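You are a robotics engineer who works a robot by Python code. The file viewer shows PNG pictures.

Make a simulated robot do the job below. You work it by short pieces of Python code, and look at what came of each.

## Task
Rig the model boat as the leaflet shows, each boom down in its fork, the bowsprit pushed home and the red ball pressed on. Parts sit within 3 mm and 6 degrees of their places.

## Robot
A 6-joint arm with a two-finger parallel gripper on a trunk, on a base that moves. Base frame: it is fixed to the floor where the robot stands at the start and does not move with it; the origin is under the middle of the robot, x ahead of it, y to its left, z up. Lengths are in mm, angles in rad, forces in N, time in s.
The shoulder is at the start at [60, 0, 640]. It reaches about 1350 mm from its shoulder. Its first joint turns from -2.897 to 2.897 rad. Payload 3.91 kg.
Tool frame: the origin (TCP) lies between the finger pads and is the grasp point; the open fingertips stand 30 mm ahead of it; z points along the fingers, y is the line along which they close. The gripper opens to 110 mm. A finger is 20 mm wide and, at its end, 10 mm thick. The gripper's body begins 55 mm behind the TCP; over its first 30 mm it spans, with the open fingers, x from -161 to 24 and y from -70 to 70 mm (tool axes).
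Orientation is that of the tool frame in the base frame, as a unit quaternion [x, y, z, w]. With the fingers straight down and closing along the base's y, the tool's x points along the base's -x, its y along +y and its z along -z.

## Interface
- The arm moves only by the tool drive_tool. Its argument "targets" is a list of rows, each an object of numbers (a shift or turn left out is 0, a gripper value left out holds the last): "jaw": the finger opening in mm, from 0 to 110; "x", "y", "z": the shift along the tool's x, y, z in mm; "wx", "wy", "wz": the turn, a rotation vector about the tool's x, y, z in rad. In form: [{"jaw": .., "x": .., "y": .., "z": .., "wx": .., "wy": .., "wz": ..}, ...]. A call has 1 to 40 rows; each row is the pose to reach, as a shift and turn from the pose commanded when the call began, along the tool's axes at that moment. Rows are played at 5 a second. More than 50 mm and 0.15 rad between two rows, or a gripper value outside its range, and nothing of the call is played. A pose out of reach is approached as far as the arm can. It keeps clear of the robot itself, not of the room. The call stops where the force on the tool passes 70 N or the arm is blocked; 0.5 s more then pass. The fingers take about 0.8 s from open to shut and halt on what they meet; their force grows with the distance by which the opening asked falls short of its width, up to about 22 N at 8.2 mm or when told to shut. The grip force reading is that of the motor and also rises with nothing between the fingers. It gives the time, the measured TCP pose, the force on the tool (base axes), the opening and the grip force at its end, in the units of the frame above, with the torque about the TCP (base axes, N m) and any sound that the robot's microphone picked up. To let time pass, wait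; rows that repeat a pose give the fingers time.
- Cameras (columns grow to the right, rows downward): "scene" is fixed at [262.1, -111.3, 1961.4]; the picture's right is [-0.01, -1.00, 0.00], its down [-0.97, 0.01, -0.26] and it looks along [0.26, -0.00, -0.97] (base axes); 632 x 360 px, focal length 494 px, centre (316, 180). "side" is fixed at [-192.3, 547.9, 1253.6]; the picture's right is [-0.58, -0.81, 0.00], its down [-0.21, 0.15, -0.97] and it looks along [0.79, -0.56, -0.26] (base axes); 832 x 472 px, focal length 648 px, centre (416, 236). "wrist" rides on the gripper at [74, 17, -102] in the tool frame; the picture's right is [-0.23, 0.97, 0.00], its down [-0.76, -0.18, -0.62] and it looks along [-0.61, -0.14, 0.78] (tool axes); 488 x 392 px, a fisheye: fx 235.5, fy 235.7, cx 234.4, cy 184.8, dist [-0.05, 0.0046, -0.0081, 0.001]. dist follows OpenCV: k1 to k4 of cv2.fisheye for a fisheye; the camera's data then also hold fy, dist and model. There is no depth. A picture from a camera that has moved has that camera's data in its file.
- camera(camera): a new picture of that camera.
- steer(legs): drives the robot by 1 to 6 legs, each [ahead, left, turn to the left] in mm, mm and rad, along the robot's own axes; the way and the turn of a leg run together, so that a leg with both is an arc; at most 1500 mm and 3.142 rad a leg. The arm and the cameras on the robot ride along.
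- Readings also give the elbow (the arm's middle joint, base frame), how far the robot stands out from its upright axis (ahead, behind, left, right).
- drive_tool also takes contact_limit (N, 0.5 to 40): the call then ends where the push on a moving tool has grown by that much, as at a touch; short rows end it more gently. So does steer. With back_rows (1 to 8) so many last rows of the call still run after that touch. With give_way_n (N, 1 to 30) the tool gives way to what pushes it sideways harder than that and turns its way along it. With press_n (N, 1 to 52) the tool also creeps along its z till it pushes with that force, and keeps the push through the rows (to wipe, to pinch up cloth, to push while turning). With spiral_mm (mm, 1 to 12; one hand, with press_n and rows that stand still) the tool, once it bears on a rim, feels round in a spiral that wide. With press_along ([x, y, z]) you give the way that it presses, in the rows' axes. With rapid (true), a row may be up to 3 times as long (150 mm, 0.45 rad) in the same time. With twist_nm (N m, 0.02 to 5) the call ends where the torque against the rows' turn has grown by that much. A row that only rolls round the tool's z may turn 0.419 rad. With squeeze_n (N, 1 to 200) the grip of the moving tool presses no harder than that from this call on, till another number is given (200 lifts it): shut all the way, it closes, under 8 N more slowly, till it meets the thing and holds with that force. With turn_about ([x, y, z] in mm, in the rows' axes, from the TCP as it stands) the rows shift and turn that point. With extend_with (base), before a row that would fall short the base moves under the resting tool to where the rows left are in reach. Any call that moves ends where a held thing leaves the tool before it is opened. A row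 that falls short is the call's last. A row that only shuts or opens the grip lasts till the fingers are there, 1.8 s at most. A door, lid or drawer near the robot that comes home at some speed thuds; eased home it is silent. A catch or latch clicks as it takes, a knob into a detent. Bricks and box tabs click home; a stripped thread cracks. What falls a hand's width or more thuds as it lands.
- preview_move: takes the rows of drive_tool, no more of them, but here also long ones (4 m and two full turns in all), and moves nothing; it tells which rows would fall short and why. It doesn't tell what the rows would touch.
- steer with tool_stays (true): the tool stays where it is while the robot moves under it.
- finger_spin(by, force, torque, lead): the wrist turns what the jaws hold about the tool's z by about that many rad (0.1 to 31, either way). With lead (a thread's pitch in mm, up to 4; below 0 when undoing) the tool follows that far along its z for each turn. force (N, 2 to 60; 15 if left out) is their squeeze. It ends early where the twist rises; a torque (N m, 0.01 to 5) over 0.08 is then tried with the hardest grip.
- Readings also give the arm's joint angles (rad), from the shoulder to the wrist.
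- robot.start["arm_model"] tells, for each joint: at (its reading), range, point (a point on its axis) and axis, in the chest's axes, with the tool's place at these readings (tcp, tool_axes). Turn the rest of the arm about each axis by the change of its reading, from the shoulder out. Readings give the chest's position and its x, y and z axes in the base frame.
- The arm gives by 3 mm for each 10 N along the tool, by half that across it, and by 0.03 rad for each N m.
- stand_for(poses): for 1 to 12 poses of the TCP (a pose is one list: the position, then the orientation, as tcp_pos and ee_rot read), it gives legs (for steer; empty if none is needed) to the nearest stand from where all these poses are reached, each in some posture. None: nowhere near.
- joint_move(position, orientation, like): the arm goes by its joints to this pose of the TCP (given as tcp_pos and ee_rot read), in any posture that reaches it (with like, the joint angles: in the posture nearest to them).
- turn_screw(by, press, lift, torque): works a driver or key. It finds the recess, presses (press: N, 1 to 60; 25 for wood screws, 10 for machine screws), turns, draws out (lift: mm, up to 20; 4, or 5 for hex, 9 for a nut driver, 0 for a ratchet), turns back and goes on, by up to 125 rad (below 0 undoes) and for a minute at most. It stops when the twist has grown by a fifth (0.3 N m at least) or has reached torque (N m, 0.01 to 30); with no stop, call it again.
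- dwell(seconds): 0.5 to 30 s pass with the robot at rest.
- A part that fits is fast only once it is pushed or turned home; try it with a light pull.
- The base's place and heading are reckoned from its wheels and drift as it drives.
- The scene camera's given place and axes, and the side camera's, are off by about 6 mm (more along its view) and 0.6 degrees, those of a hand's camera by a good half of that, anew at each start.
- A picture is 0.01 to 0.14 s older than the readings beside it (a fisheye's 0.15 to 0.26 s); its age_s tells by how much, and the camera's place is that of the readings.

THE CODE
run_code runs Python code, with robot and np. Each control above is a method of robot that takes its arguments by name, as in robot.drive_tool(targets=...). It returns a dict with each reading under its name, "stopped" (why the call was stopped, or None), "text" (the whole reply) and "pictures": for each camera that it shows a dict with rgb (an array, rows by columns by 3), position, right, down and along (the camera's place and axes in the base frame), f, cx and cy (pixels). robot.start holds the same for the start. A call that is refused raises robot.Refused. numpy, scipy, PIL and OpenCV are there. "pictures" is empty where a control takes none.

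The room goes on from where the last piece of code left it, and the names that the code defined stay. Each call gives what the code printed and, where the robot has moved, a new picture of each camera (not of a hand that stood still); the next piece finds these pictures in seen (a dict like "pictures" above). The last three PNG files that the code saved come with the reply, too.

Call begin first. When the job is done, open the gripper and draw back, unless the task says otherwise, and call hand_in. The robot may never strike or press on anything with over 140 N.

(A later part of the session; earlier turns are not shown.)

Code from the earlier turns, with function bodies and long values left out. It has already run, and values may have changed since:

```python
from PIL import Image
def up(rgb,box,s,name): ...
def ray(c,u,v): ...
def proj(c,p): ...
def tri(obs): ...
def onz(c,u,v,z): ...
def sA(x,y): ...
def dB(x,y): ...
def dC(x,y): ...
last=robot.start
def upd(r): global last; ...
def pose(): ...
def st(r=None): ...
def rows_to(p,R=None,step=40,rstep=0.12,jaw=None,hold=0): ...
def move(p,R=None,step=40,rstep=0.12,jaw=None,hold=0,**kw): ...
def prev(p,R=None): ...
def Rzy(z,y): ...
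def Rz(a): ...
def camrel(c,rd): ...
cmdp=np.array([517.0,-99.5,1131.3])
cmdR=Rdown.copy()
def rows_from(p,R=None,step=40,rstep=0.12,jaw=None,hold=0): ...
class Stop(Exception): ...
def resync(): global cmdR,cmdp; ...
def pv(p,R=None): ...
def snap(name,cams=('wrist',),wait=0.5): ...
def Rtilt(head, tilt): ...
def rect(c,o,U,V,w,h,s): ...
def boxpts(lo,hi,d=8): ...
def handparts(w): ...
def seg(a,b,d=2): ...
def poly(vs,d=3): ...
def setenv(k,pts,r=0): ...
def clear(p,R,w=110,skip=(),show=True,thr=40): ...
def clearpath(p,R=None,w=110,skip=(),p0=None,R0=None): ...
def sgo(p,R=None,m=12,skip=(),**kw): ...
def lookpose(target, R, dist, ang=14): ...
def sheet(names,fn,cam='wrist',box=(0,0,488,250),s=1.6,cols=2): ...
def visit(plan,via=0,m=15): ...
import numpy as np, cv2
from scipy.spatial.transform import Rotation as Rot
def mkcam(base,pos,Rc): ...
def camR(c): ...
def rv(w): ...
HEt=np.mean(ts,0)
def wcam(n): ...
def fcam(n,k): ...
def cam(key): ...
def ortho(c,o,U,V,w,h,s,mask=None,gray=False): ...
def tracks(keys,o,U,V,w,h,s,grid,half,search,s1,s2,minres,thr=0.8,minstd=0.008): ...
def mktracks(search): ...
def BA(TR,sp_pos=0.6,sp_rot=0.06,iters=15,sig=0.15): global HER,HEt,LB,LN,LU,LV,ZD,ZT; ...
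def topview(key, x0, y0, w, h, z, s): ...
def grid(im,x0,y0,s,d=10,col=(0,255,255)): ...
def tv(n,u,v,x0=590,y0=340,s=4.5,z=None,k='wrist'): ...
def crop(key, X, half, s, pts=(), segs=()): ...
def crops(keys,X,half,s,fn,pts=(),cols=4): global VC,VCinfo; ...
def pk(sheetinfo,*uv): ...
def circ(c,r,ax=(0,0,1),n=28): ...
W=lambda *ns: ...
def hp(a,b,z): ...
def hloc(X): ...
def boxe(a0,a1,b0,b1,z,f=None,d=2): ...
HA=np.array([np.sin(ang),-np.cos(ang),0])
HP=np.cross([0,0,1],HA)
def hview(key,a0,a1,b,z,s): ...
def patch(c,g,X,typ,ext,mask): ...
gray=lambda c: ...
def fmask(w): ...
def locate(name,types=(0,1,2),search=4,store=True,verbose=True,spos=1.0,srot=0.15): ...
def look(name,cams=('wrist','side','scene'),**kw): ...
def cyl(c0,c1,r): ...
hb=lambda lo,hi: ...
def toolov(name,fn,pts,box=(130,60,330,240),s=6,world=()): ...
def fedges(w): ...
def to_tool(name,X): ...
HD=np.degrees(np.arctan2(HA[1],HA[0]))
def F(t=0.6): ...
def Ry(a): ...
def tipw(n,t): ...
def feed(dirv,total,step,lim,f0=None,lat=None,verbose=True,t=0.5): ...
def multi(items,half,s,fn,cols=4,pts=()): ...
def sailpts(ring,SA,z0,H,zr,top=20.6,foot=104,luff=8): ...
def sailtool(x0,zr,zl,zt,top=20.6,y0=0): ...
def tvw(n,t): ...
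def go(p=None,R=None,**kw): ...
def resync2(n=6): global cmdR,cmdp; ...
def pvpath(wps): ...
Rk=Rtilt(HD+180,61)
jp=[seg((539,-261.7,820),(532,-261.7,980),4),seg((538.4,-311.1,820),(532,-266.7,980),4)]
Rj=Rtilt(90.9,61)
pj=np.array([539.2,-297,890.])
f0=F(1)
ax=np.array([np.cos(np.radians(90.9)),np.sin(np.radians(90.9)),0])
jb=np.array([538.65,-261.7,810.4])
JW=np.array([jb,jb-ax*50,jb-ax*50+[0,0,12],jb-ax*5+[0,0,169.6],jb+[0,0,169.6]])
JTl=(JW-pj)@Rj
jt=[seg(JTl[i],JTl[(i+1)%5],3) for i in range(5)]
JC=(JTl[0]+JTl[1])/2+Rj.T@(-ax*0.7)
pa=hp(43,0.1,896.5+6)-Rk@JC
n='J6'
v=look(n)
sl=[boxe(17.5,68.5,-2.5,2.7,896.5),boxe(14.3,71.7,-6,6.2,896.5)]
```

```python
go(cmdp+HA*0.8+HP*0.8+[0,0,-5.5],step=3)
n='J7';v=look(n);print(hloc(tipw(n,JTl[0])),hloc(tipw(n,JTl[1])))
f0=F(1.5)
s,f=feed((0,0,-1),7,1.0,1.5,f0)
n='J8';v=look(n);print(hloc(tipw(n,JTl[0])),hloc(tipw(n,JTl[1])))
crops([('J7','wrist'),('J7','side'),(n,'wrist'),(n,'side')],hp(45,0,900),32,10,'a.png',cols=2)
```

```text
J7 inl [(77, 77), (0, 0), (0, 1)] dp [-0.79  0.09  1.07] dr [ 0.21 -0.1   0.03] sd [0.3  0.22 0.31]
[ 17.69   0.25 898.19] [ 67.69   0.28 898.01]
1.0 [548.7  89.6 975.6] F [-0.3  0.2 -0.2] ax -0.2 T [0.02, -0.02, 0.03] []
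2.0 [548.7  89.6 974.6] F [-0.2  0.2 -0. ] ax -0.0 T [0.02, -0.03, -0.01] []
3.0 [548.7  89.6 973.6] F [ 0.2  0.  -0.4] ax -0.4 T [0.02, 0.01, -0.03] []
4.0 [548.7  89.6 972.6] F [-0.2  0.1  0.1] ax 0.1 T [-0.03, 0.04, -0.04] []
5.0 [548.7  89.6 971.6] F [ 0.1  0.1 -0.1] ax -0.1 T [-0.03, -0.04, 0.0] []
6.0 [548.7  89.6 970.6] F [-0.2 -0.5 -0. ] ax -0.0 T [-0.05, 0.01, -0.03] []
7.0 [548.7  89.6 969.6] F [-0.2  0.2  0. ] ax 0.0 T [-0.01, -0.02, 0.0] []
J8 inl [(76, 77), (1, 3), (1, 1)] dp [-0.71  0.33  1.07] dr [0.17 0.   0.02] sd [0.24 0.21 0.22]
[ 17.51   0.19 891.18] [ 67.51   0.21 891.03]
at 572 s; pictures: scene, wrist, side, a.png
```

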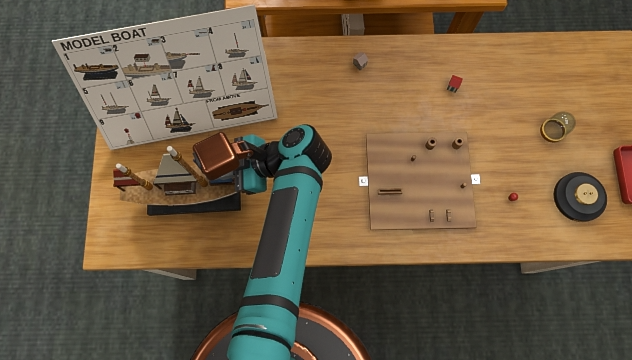

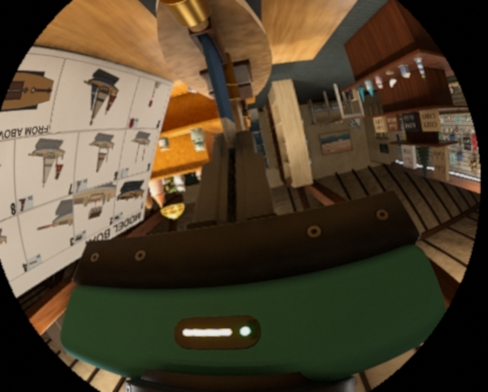

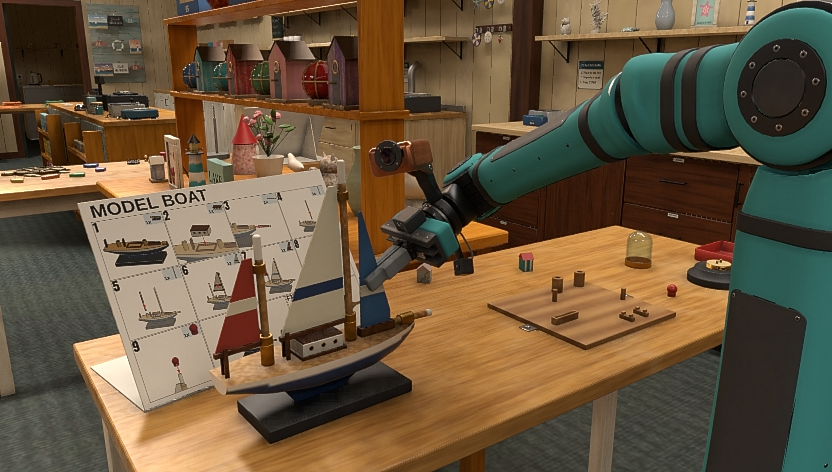

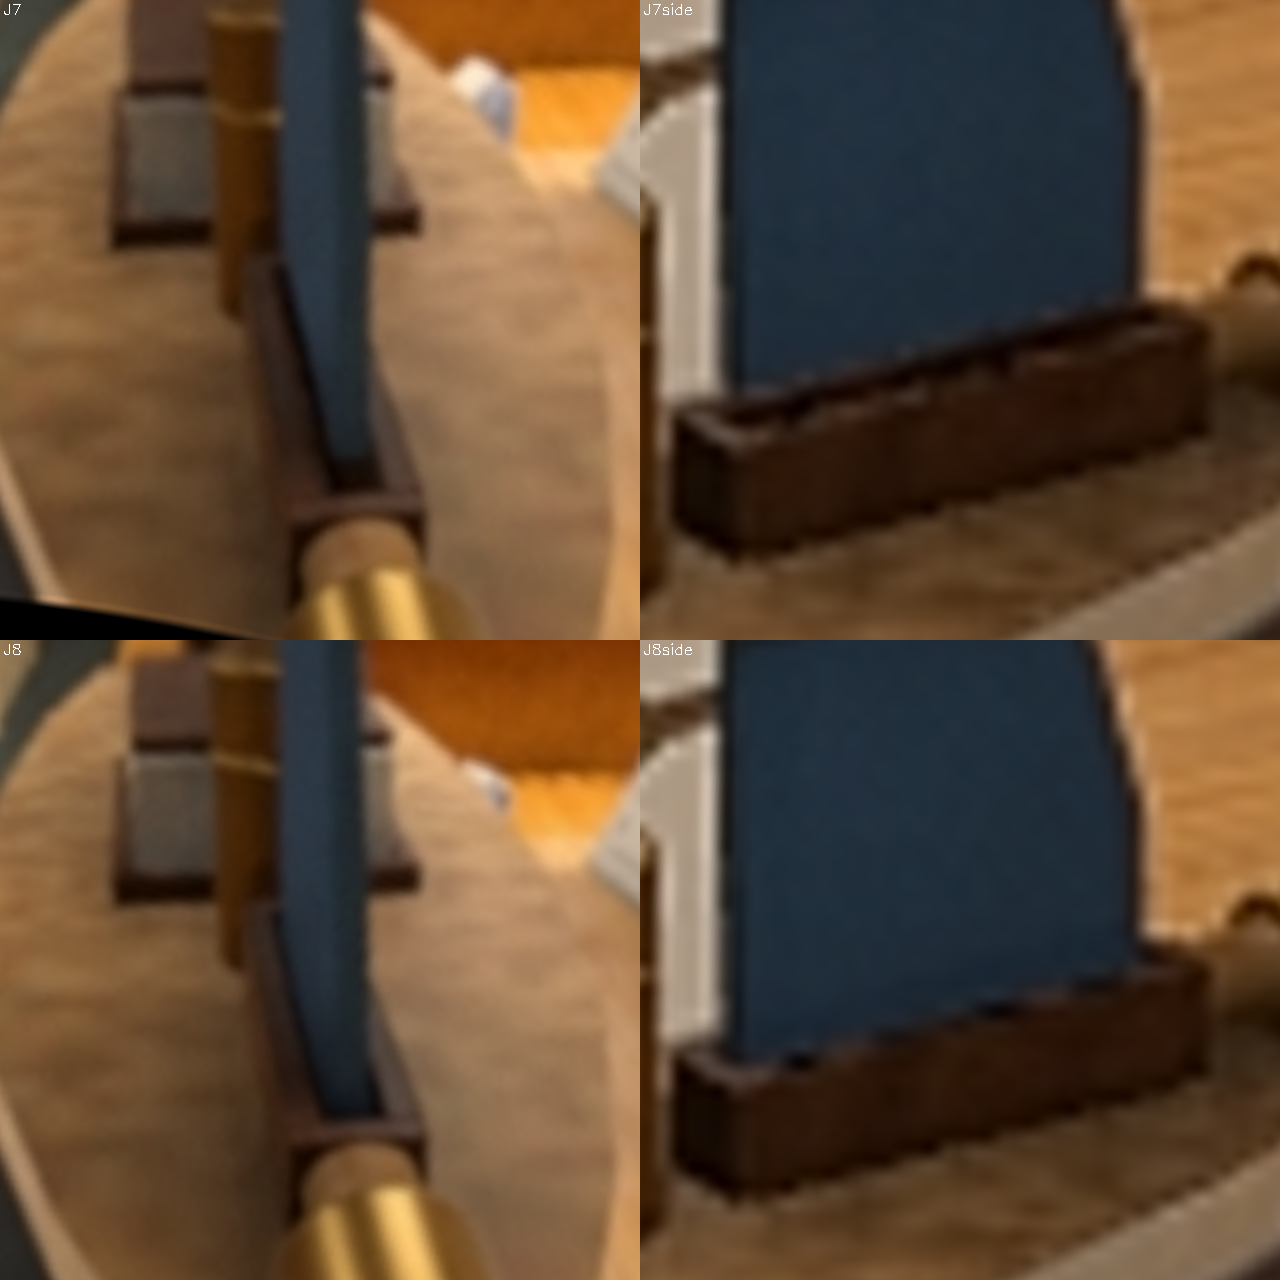

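```python
go(cmdp+HA*0.3)
s,f=feed((0,0,-1),12,1.0,3,f0)
n='J9';v=look(n);print(hloc(tipw(n,JTl[0])),hloc(tipw(n,JTl[1])))
```

```text
1.0 [548.7  89.3 968.6] F [-0.1  0.  -0.1] ax -0.1 T [0.02, 0.02, 0.0] []
2.0 [548.7  89.3 967.6] F [0.2 0.  0. ] ax 0.1 T [-0.01, 0.02, 0.0] []
3.0 [548.7  89.3 966.6] F [ 0.  -0.1 -0.2] ax -0.1 T [-0.02, 0.01, -0.01] []
4.0 [548.7  89.3 965.6] F [ 0.2 -0.1  0.2] ax 0.2 T [0.01, 0.01, -0.01] []
5.0 [548.7  89.3 964.6] F [0.1 0.4 0.1] ax 0.1 T [0.02, -0.03, -0.06] []
6.0 [548.7  89.3 963.6] F [ 0.2 -0.1 -0.1] ax -0.1 T [0.01, 0.02, -0.02] []
7.0 [548.7  89.3 962.6] F [-0.4  0.   0.3] ax 0.3 T [-0.02, 0.0, -0.01] []
8.0 [548.7  89.3 961.6] F [ 0.  -0.3  0. ] ax 0.0 T [0.03, -0.02, 0.01] []
9.0 [548.7  89.3 960.6] F [-0.   0.3  1.3] ax 1.3 T [0.01, -0.01, -0.01] []
10.0 [548.7  89.3 959.6] F [-0.5  1.2  7.7] ax 7.7 T [0.01, 0.0, -0.02] []
J9 inl [(48, 48), (0, 0), (0, 0)] dp [-1.08  0.6   2.14] dr [ 0.24 -0.15 -0.01] sd [0.33 0.36 0.4 ]
[ 17.43   0.08 882.28] [ 67.43   0.08 882.08]
at 583 s; pictures: scene, wrist, side
```

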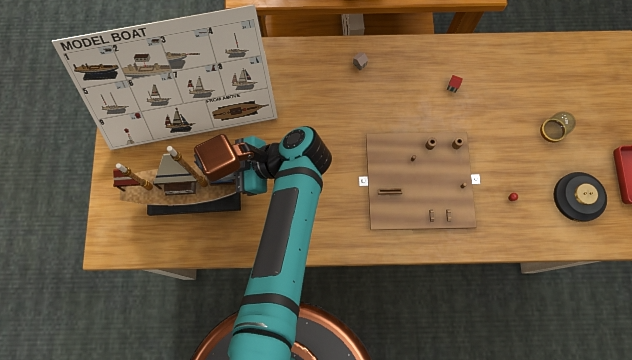

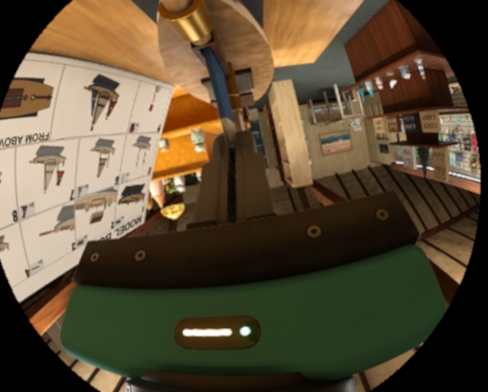

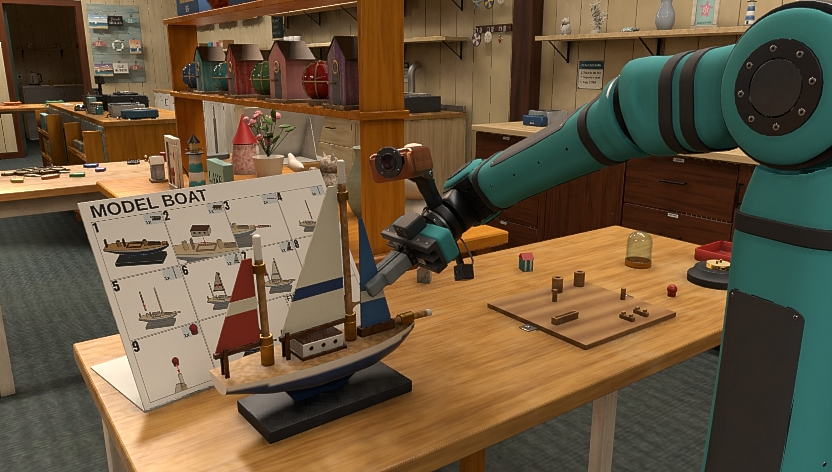

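```python
go(cmdp+[0,0,1.0]);print(F()-f0)
go(jaw=6,hold=4);go(jaw=26,hold=4)
go(cmdp-cmdR[:,2]*50,step=10);go(cmdp-cmdR[:,2]*40,step=20,jaw=110,hold=3)
n='J10';v=look(n)
setenv('jib',poly([hp(18,0,882),hp(68,0,895),hp(23,0,1052),hp(18,0,1052)],2),3)
vl=[seg(hp(18,0,897),hp(18,0,1052),5),seg(hp(68,0,900),hp(23,0,1052),5),seg(hp(0,0,920),hp(0,0,1131),5)]
crops([(n,'wrist'),(n,'side')],hp(25,0,1000),140,2.6,'a.png',vl,cols=2)
```

```text
[0.09 1.13 4.37]
J10 inl [(88, 88), (0, 0), (2, 2)] dp [-1.53 -0.17  0.5 ] dr [ 0.31 -0.17 -0.03] sd [0.3  0.26 0.36]
at 590 s; pictures: scene, wrist, side, a.png
```

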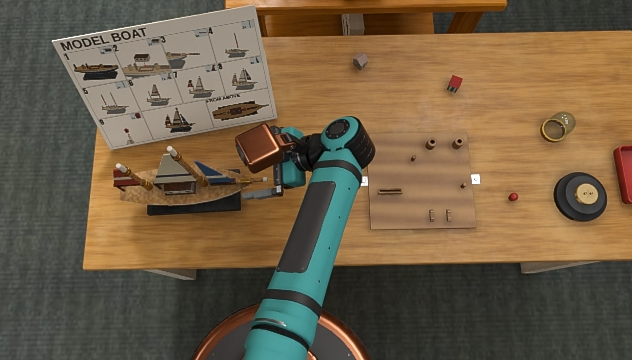

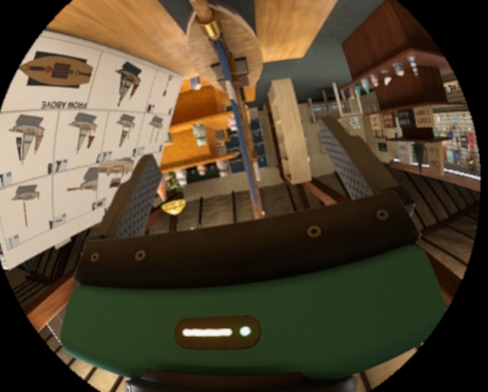

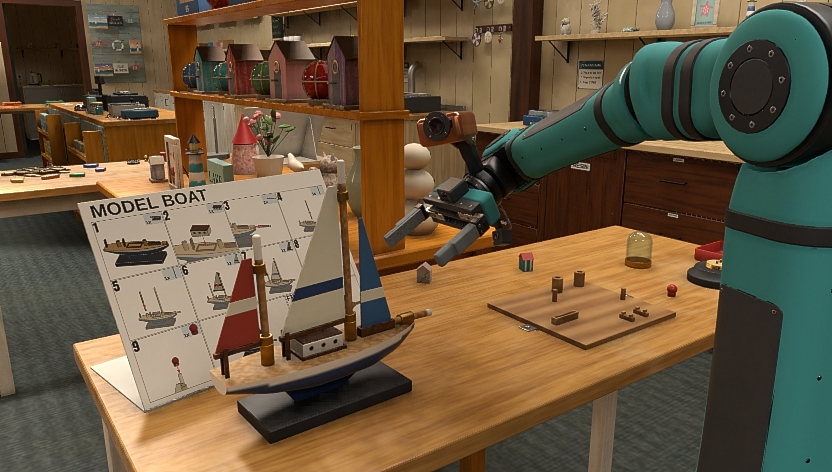

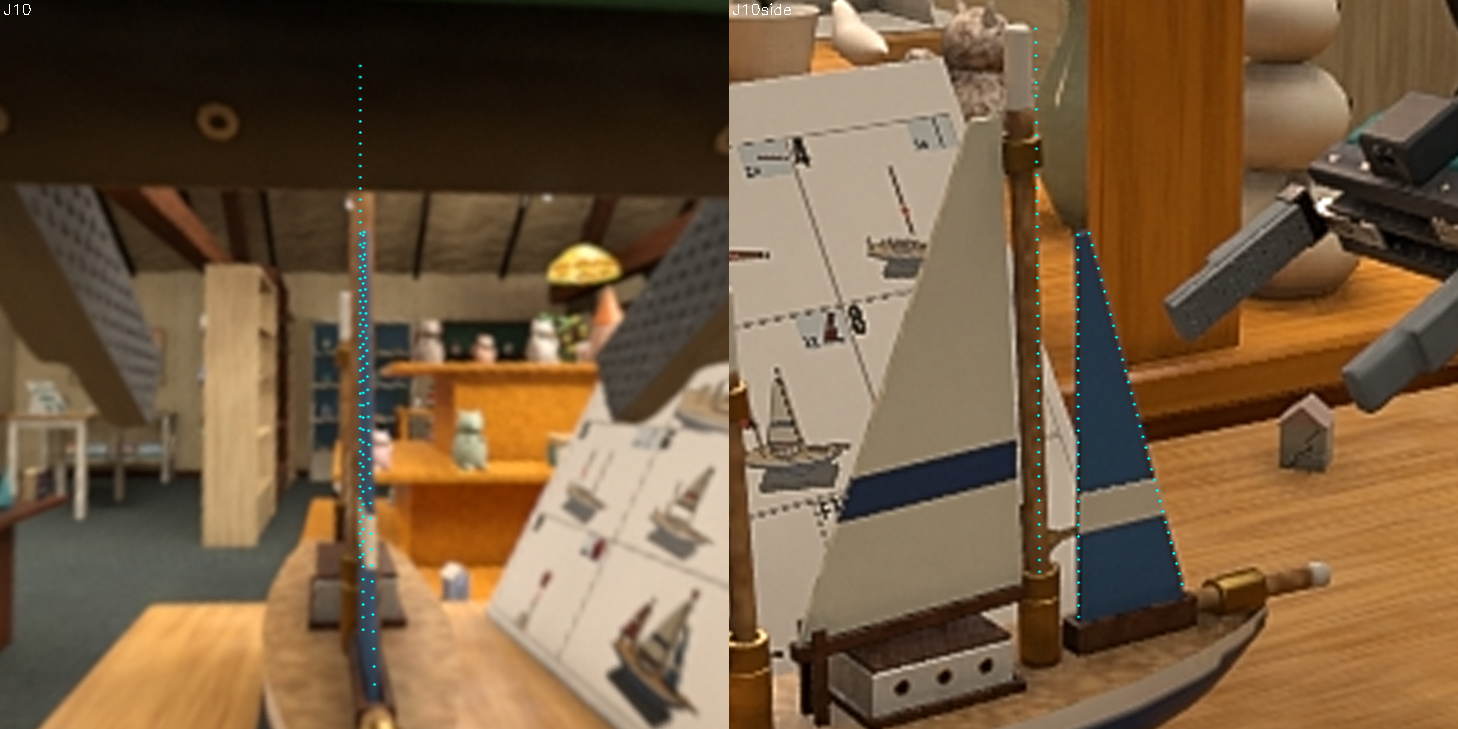

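```python
setenv('mastT',np.vstack([cyl(hp(0,0,882),hp(-9,0,1131),5),cyl(hp(0,0,882),hp(0,0,1131),5)]))
sgo([550,-60,1060],Rtilt(HD+180,35),step=25);sgo([545,-40,1200],Rtilt(HD+180,5),step=30)
sgo([545,120,1195],Rtilt(80,5));look('K0')
sgo([520,150,1190],Rtilt(0,5));look('K1')
m1=multi([(k,hp(-8,0,1126)) for k in W('K0','K1')+[('K1','side'),('J10','scene')]],18,10,'a.png')
sgo([480,-100,1190],Rtilt(0,0));sgo([480,-540,1000],Rtilt(0,10),step=35)
for n,h,t in (('K2',-50,25),('K3',10,40)):
    R=Rtilt(h,t);sgo(lookpose((522,-586,815),R,175),R,step=25);look(n)
sgo([522,-586,885],Rtilt(0,0),step=20);look('K4')
m2=multi([(k,(522,-586,813)) for k in W('K2','K3','K4','B5','B4','X0')+[('K0','side'),('K0','scene')]],20,9,'b.png')
```

```text
K0 inl [(27, 27), (58, 61), (12, 12)] dp [-0.16  1.71  0.64] dr [0.17 0.12 0.23] sd [0.43 0.49 0.25]
K1 inl [(78, 78), (71, 80), (22, 22)] dp [-1.17  0.86  1.45] dr [ 0.18 -0.05  0.24] sd [0.32 0.37 0.28]
K2 too few 4
K3 too few 2
K4 inl [(0, 0), (0, 0), (5, 6)] dp [-0.33  0.33 -0.95] dr [ 0.02  0.   -0.06] sd [0.26 0.51 0.41]
at 613 s; pictures: scene, wrist, side, a.png, b.png
```

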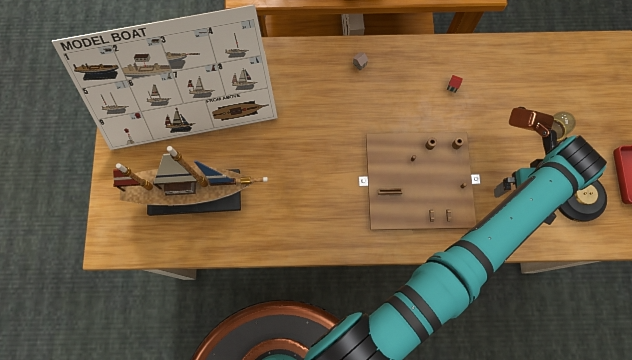

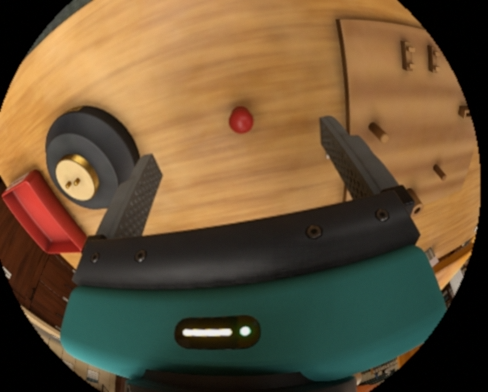

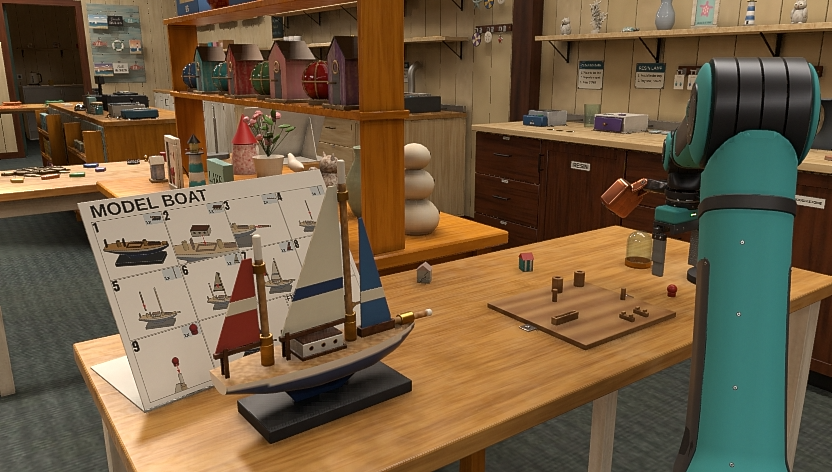

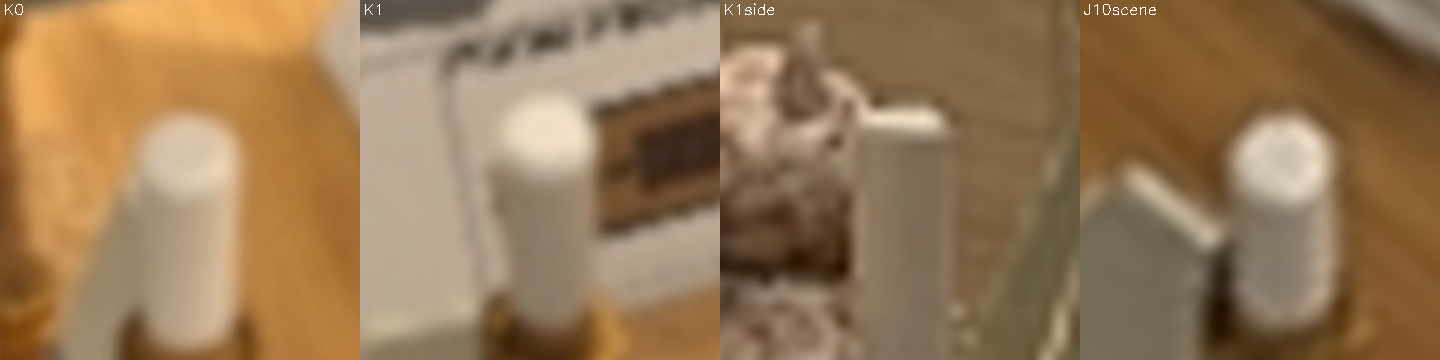

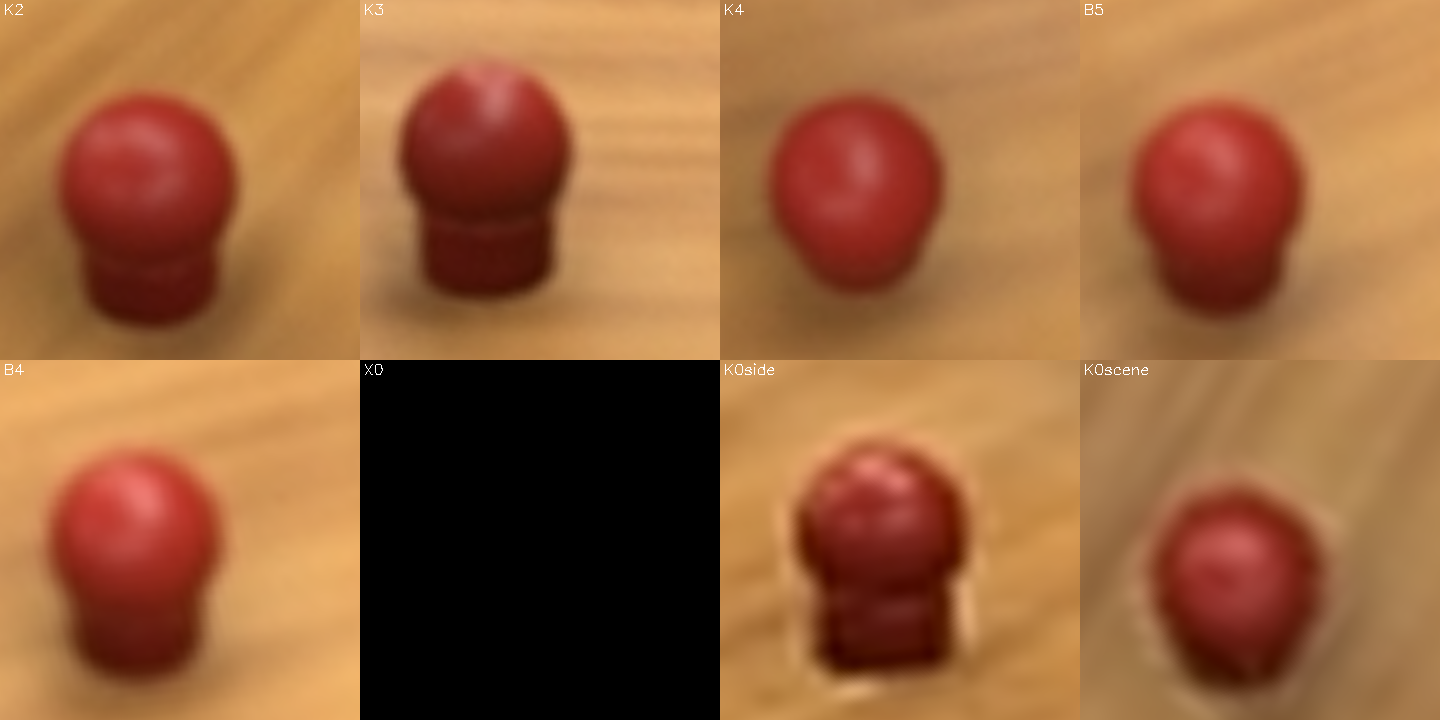

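```python
BC=pk(m2,(148,180),(485,150),(856,182),(1218,188),(135,537),(882,528),(1236,574));print(BC);BC=BC[0]
print(pk(m2,(148,180),(485,150),(856,182)))
T3=pk(m1,(188,155),(546,134),(903,121),(1282,159));print(T3,hloc(T3[0]));T3=T3[0]
go([BC[0],BC[1],865],jaw=36,step=10)
go([BC[0],BC[1],BC[2]+22.5],step=6,contact_limit=3)
v=look('K5')
def sph(c,r,camp):
    d=np.array(c)-camp;D=np.linalg.norm(d);return circ(np.array(c)-d*(r/D)**2,r*np.sqrt(1-(r/D)**2),d)
toolov('K5','a.png',[sph((0,0,22.5),9.75,HEt),circ((0,0,22.5+15.7),7.5)]+fedges(36),box=(180,100,300,200),s=9)
```

```text
(array([ 521.47, -580.35,  816.34]), [1.12, 0.53, 0.61, 0.36, 0.5, 0.61, 0.63])
(array([ 521.79, -580.39,  816.74]), [0.65, 0.48, 0.74])
(array([ 546.07,  149.74, 1131.73]), [0.58, 0.48, 0.19, 0.67]) [  -6.8     1.04 1131.73]
K5 too few 2
at 616 s; pictures: scene, wrist, side, a.png
```

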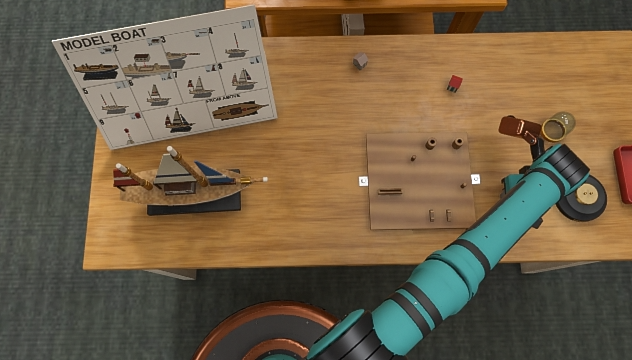

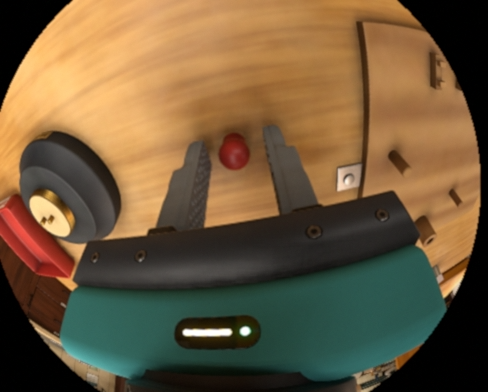

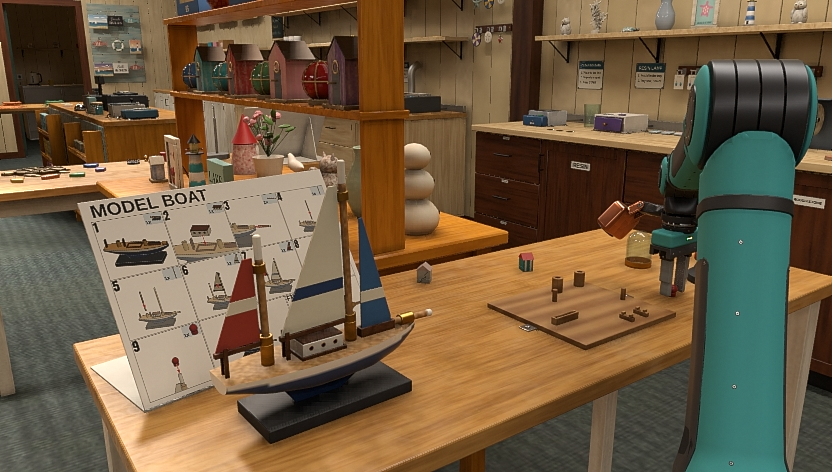

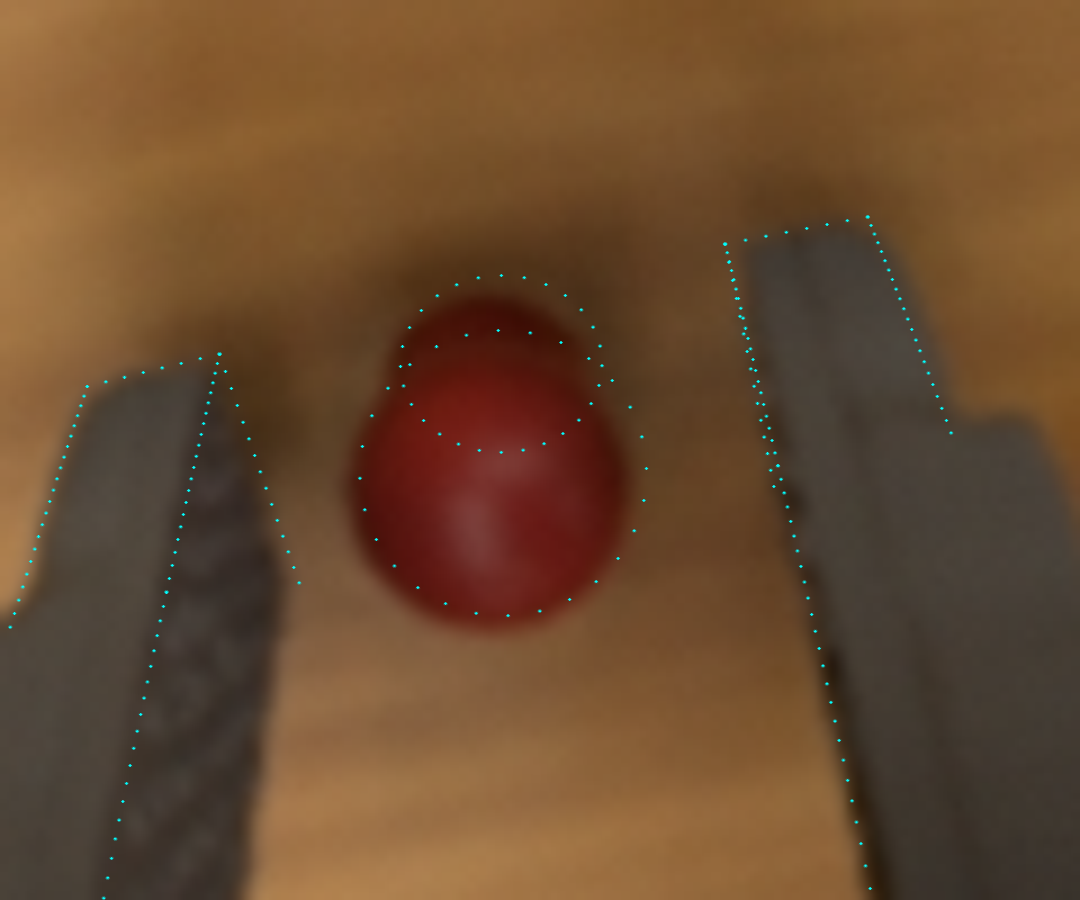

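```python
go(cmdp+[0.6,-1.2,0])
look('K6')
go(jaw=26,hold=3)
go(jaw=0,hold=6,squeeze_n=20,quiet=False)
snap('K7')
go(cmdp+[0,0,15],step=4);go(cmdp+[0,0,100],step=20)
v=snap('K8',('wrist','side','scene'));st()
Image.fromarray(np.hstack([toolov(n,None,[sph((0,0,21.7),9.75,HEt),circ((0,0,21.7+15.9),7.5)],box=(205,115,265,185),s=8) for n in ('K6','K7','K8')])).save('a.png')
```

```text
K6 too few 2
err [-0.5  0.1 -1.9] [ 0.46 -0.23  0.  ]
t 619.8 pos [521.6, -581.5, 836.9] q [0.0, 1.0, 0.004, 0.002] F [0.4, -0.6, -0.4] T [0.0, -0.01, 0.01] w 18.5 ff 22.3 stop None
    mean force: [0.09, -0.08, -0.02]
    joints allow a turn about the tool's z of: [3.84, -2.094]
t 623.7 pos [523.9, -581.9, 951.6] q [0.0, 1.0, 0.003, 0.001] F [0.5, 0.0, 0.4] T [-0.01, -0.01, -0.01] w 18.5 ff 21.7 stop None
    mean force: [0.27, -0.27, -0.03]
at 624 s; pictures: scene, wrist, side, a.png
```

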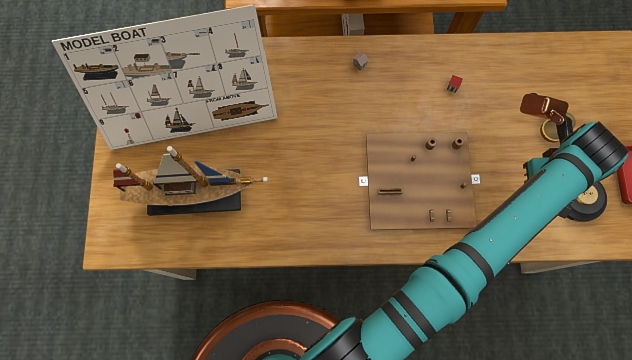

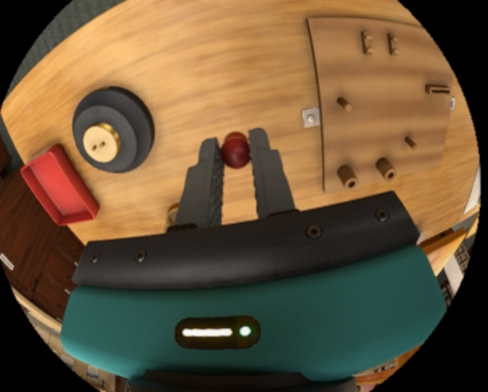

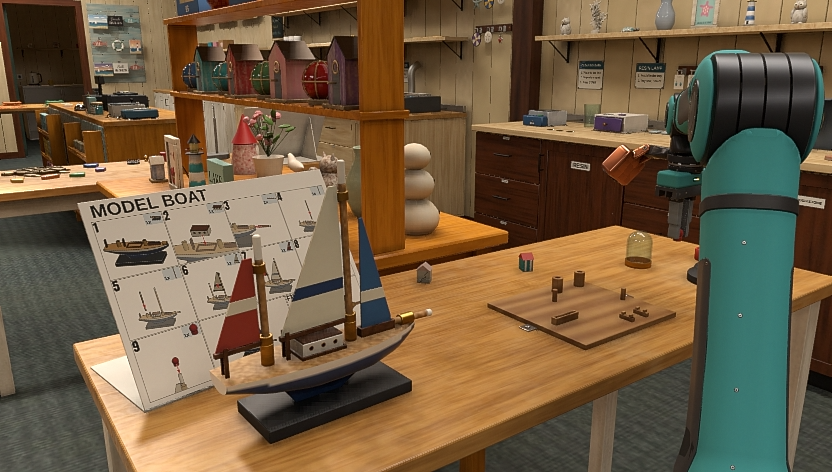

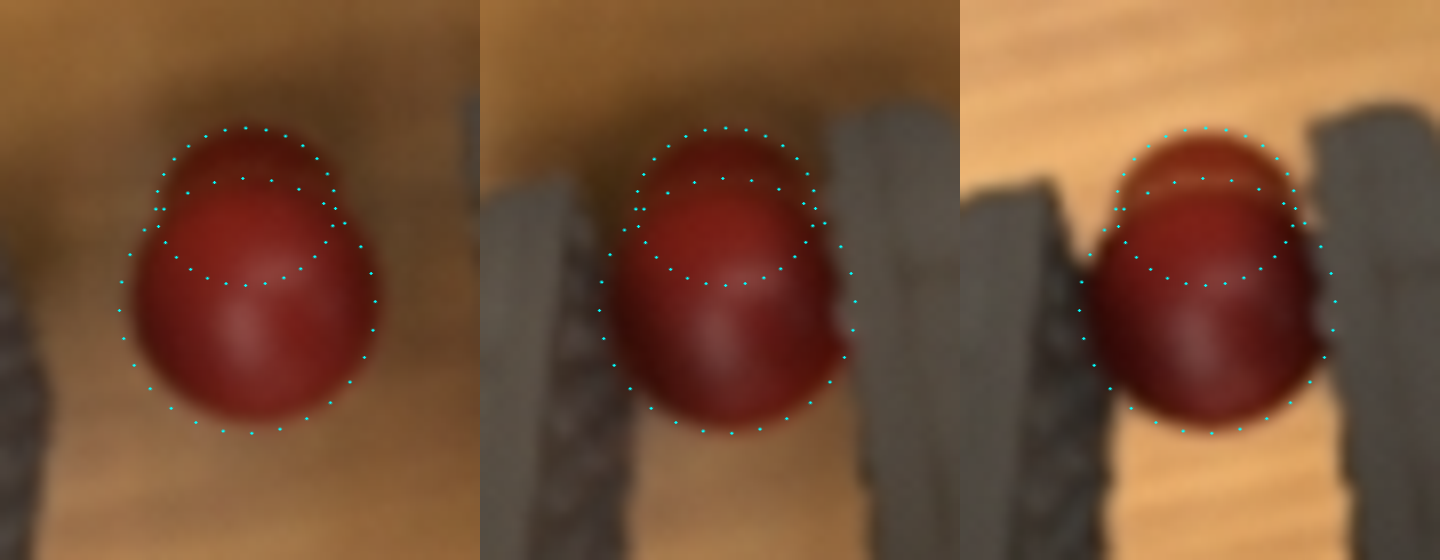

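```python
setenv('ball',None)
KB=np.array([0,0.2,37.4])
Rq=Rot.from_euler('x',-1.85,degrees=True).as_matrix()@Rtilt(HD+180,0)
md=-Rq[:,2];print(md)
pa=T3+md*6-Rq@KB
sgo([500,-400,1150],Rtilt(30,0),step=35);sgo([520,-100,1215],Rq,step=35);sgo([pa[0],pa[1],1215],step=30)
n='K9';v=look(n);e=v['ep']-v['cmdp']
go(pa-e,step=6,contact_limit=2)
n='K10';v=look(n);print(tipw(n,KB),T3+md*6)
crops([(n,'wrist'),(n,'side')],T3+[0,0,6],22,16,'a.png',[circ(T3,4.7,n=12),circ(T3-md*25,4.7,n=12),circ(tipw(n,KB),7.5)],cols=2)
```

```text
[-0.    0.03  1.  ]
K9 inl [(111, 111), (48, 73), (13, 14)] dp [-1.41  0.69  1.2 ] dr [ 0.21 -0.1  -0.  ] sd [0.39 0.4  0.22]
K10 inl [(109, 109), (44, 59), (8, 8)] dp [-1.2   1.55  1.64] dr [ 0.22 -0.11 -0.01] sd [0.37 0.34 0.24]
[ 546.36  150.93 1138.16] [ 546.07  149.93 1137.73]
at 635 s; pictures: scene, wrist, side, a.png
```

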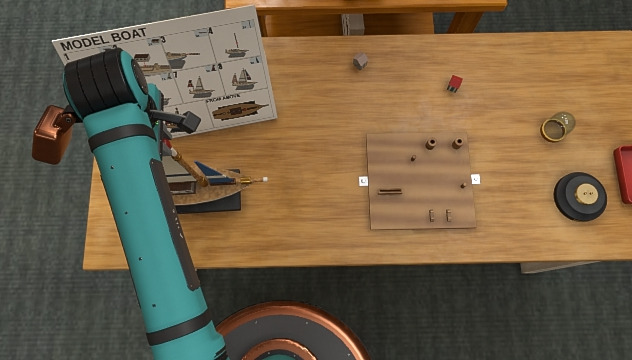

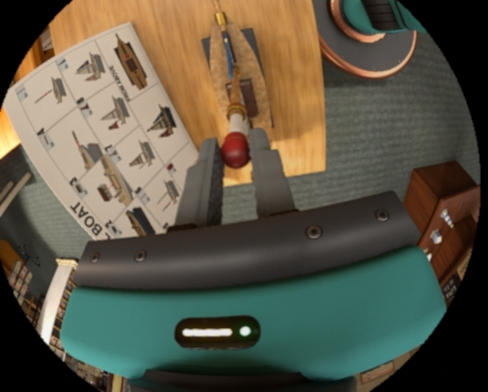

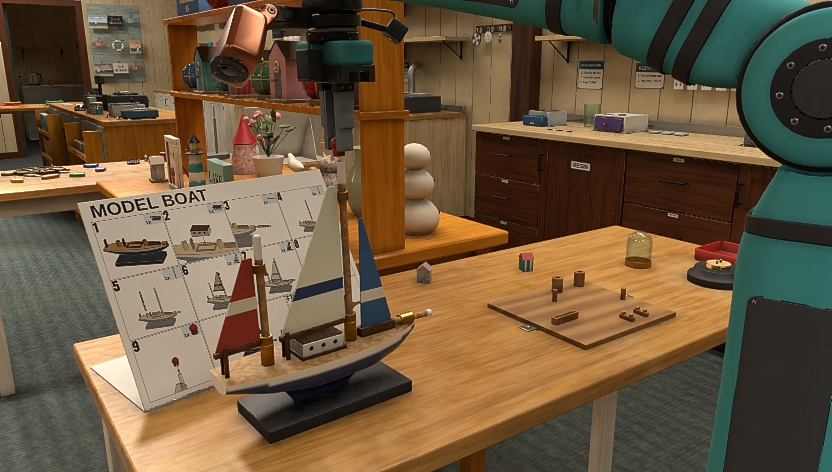

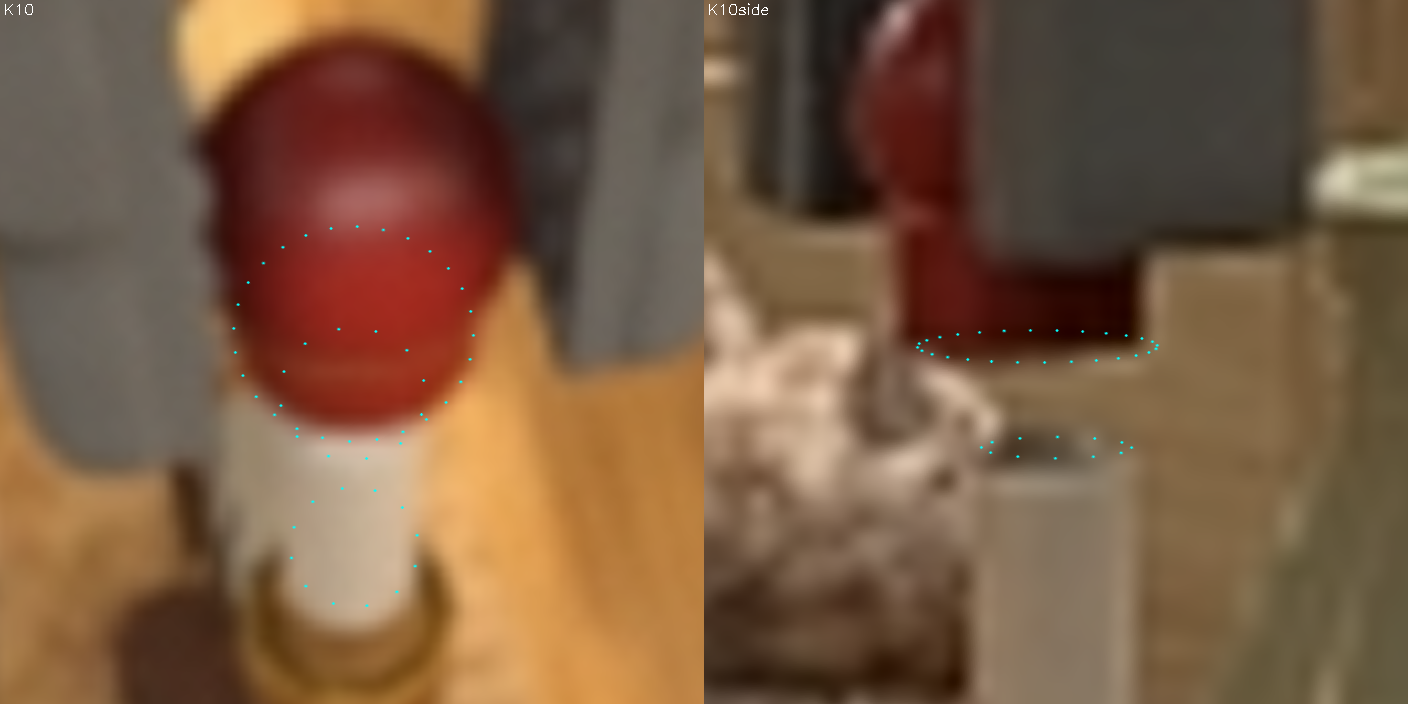

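```python
go(cmdp+[-0.4,-1.8,0]-md*4,step=2)
n='K11';v=look(n);print(tipw(n,KB),T3+md*2)
crops([(n,'wrist'),(n,'side')],T3+[0,0,3],20,17.5,'a.png',[circ(T3,4.7,n=12),circ(T3-md*25,4.7,n=12),circ(tipw(n,KB),7.5)],cols=2)
```

```text
K11 inl [(111, 111), (46, 61), (9, 9)] dp [-1.25  1.28  2.02] dr [ 0.2  -0.09 -0.02] sd [0.36 0.34 0.24]
[ 545.89  148.72 1134.55] [ 546.07  149.8  1133.73]
at 636 s; pictures: scene, wrist, side, a.png
```

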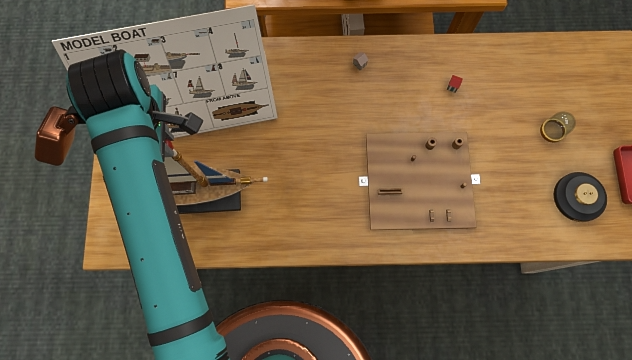

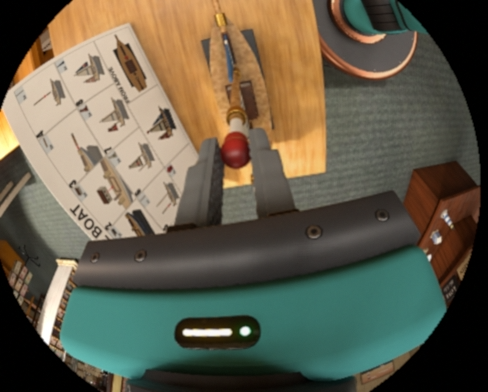

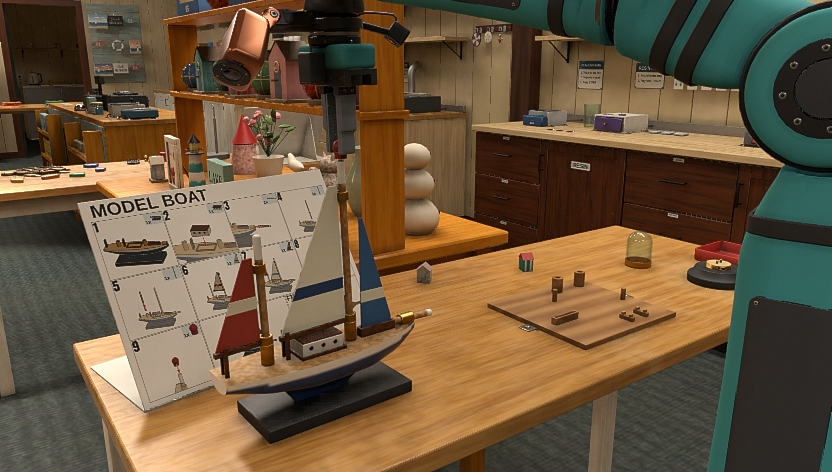

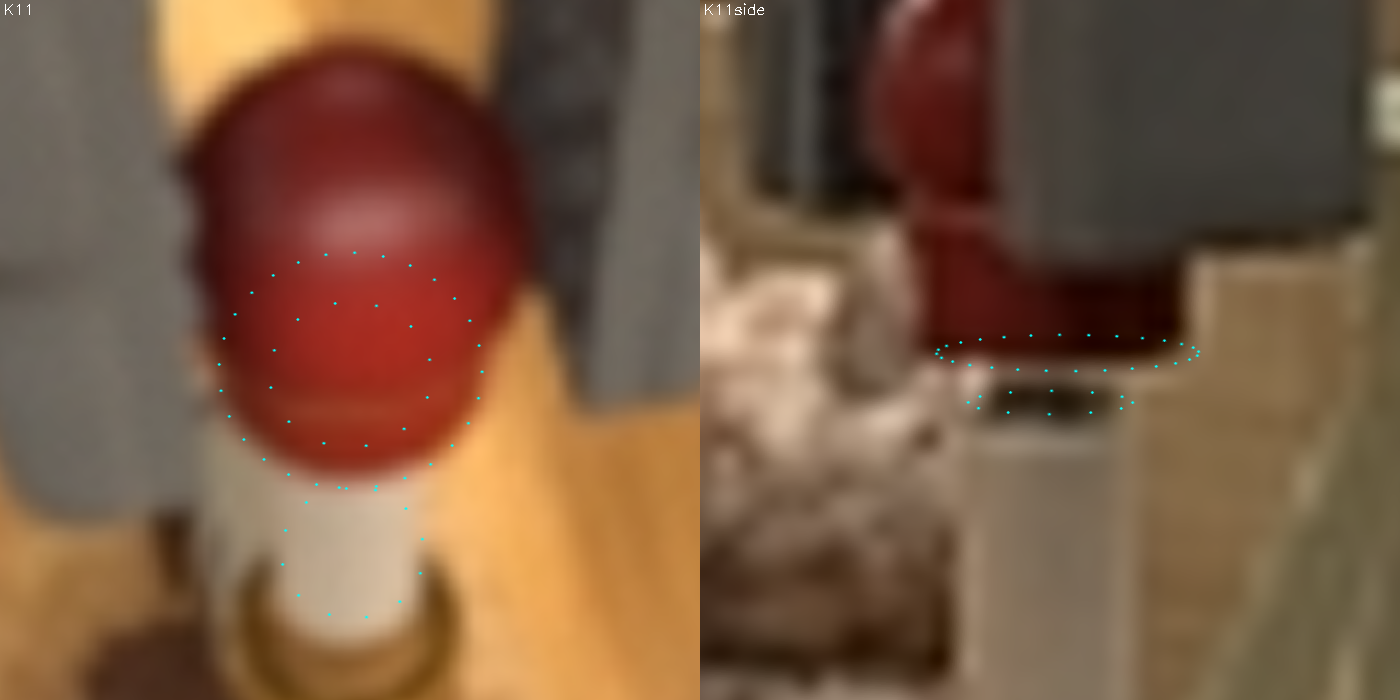

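```python
f0=F(1.5);p_k=cmdp.copy()
s,f=feed(-md,9,0.75,3,f0)
n='K12';v=look(n);print(tipw(n,KB)-T3)
crops([(n,'wrist'),(n,'side')],T3+[0,0,3],20,17.5,'a.png',[circ(T3,4.7,n=12),circ(tipw(n,KB),7.5)],cols=2)
```

```text
0.8 [ 547.3  148.5 1169.2] F [ 0.1  0.2 -0. ] ax -0.0 T [0.01, -0.02, 0.0] []
1.5 [ 547.3  148.5 1168.4] F [-0.2  0.2 -0.3] ax -0.3 T [0.0, -0.01, 0.0] []
2.2 [ 547.3  148.5 1167.7] F [ 0.2  0.  -0.4] ax -0.4 T [0.06, -0.02, -0.01] []
3.0 [ 547.3  148.4 1166.9] F [ 0.1 -0.2  0. ] ax -0.0 T [0.0, -0.01, 0.02] []
3.8 [ 547.3  148.4 1166.2] F [-0.4  0.1 -0.2] ax -0.2 T [-0.01, 0.01, 0.01] []
4.5 [ 547.3  148.4 1165.4] F [-0.2 -0.4  0.5] ax 0.5 T [-0.01, 0.01, -0.01] []
5.2 [ 547.3  148.4 1164.7] F [ 0.   0.1 -0.3] ax -0.3 T [0.02, 0.02, -0.01] []
6.0 [ 547.3  148.3 1163.9] F [-0.2 -0.1  0.3] ax 0.3 T [-0.01, -0.01, -0.01] []
6.8 [ 547.3  148.3 1163.2] F [-0.4  0.1  0.1] ax 0.1 T [0.03, -0.02, 0.04] []
7.5 [ 547.3  148.3 1162.4] F [-0.   0.4 -0. ] ax -0.0 T [-0.02, 0.0, 0.0] []
8.2 [ 547.3  148.3 1161.7] F [-0.   0.1 -0.1] ax -0.1 T [-0.03, -0.02, -0.04] []
9.0 [ 547.3  148.2 1160.9] F [0.1 0.2 0.3] ax 0.3 T [0.0, 0.02, 0.02] []
K12 inl [(114, 114), (47, 63), (12, 12)] dp [-0.94  1.22  1.66] dr [ 0.2  -0.09 -0.02] sd [0.32 0.32 0.22]
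[ 0.14 -1.37 -6.53]
at 649 s; pictures: scene, wrist, side, a.png
```

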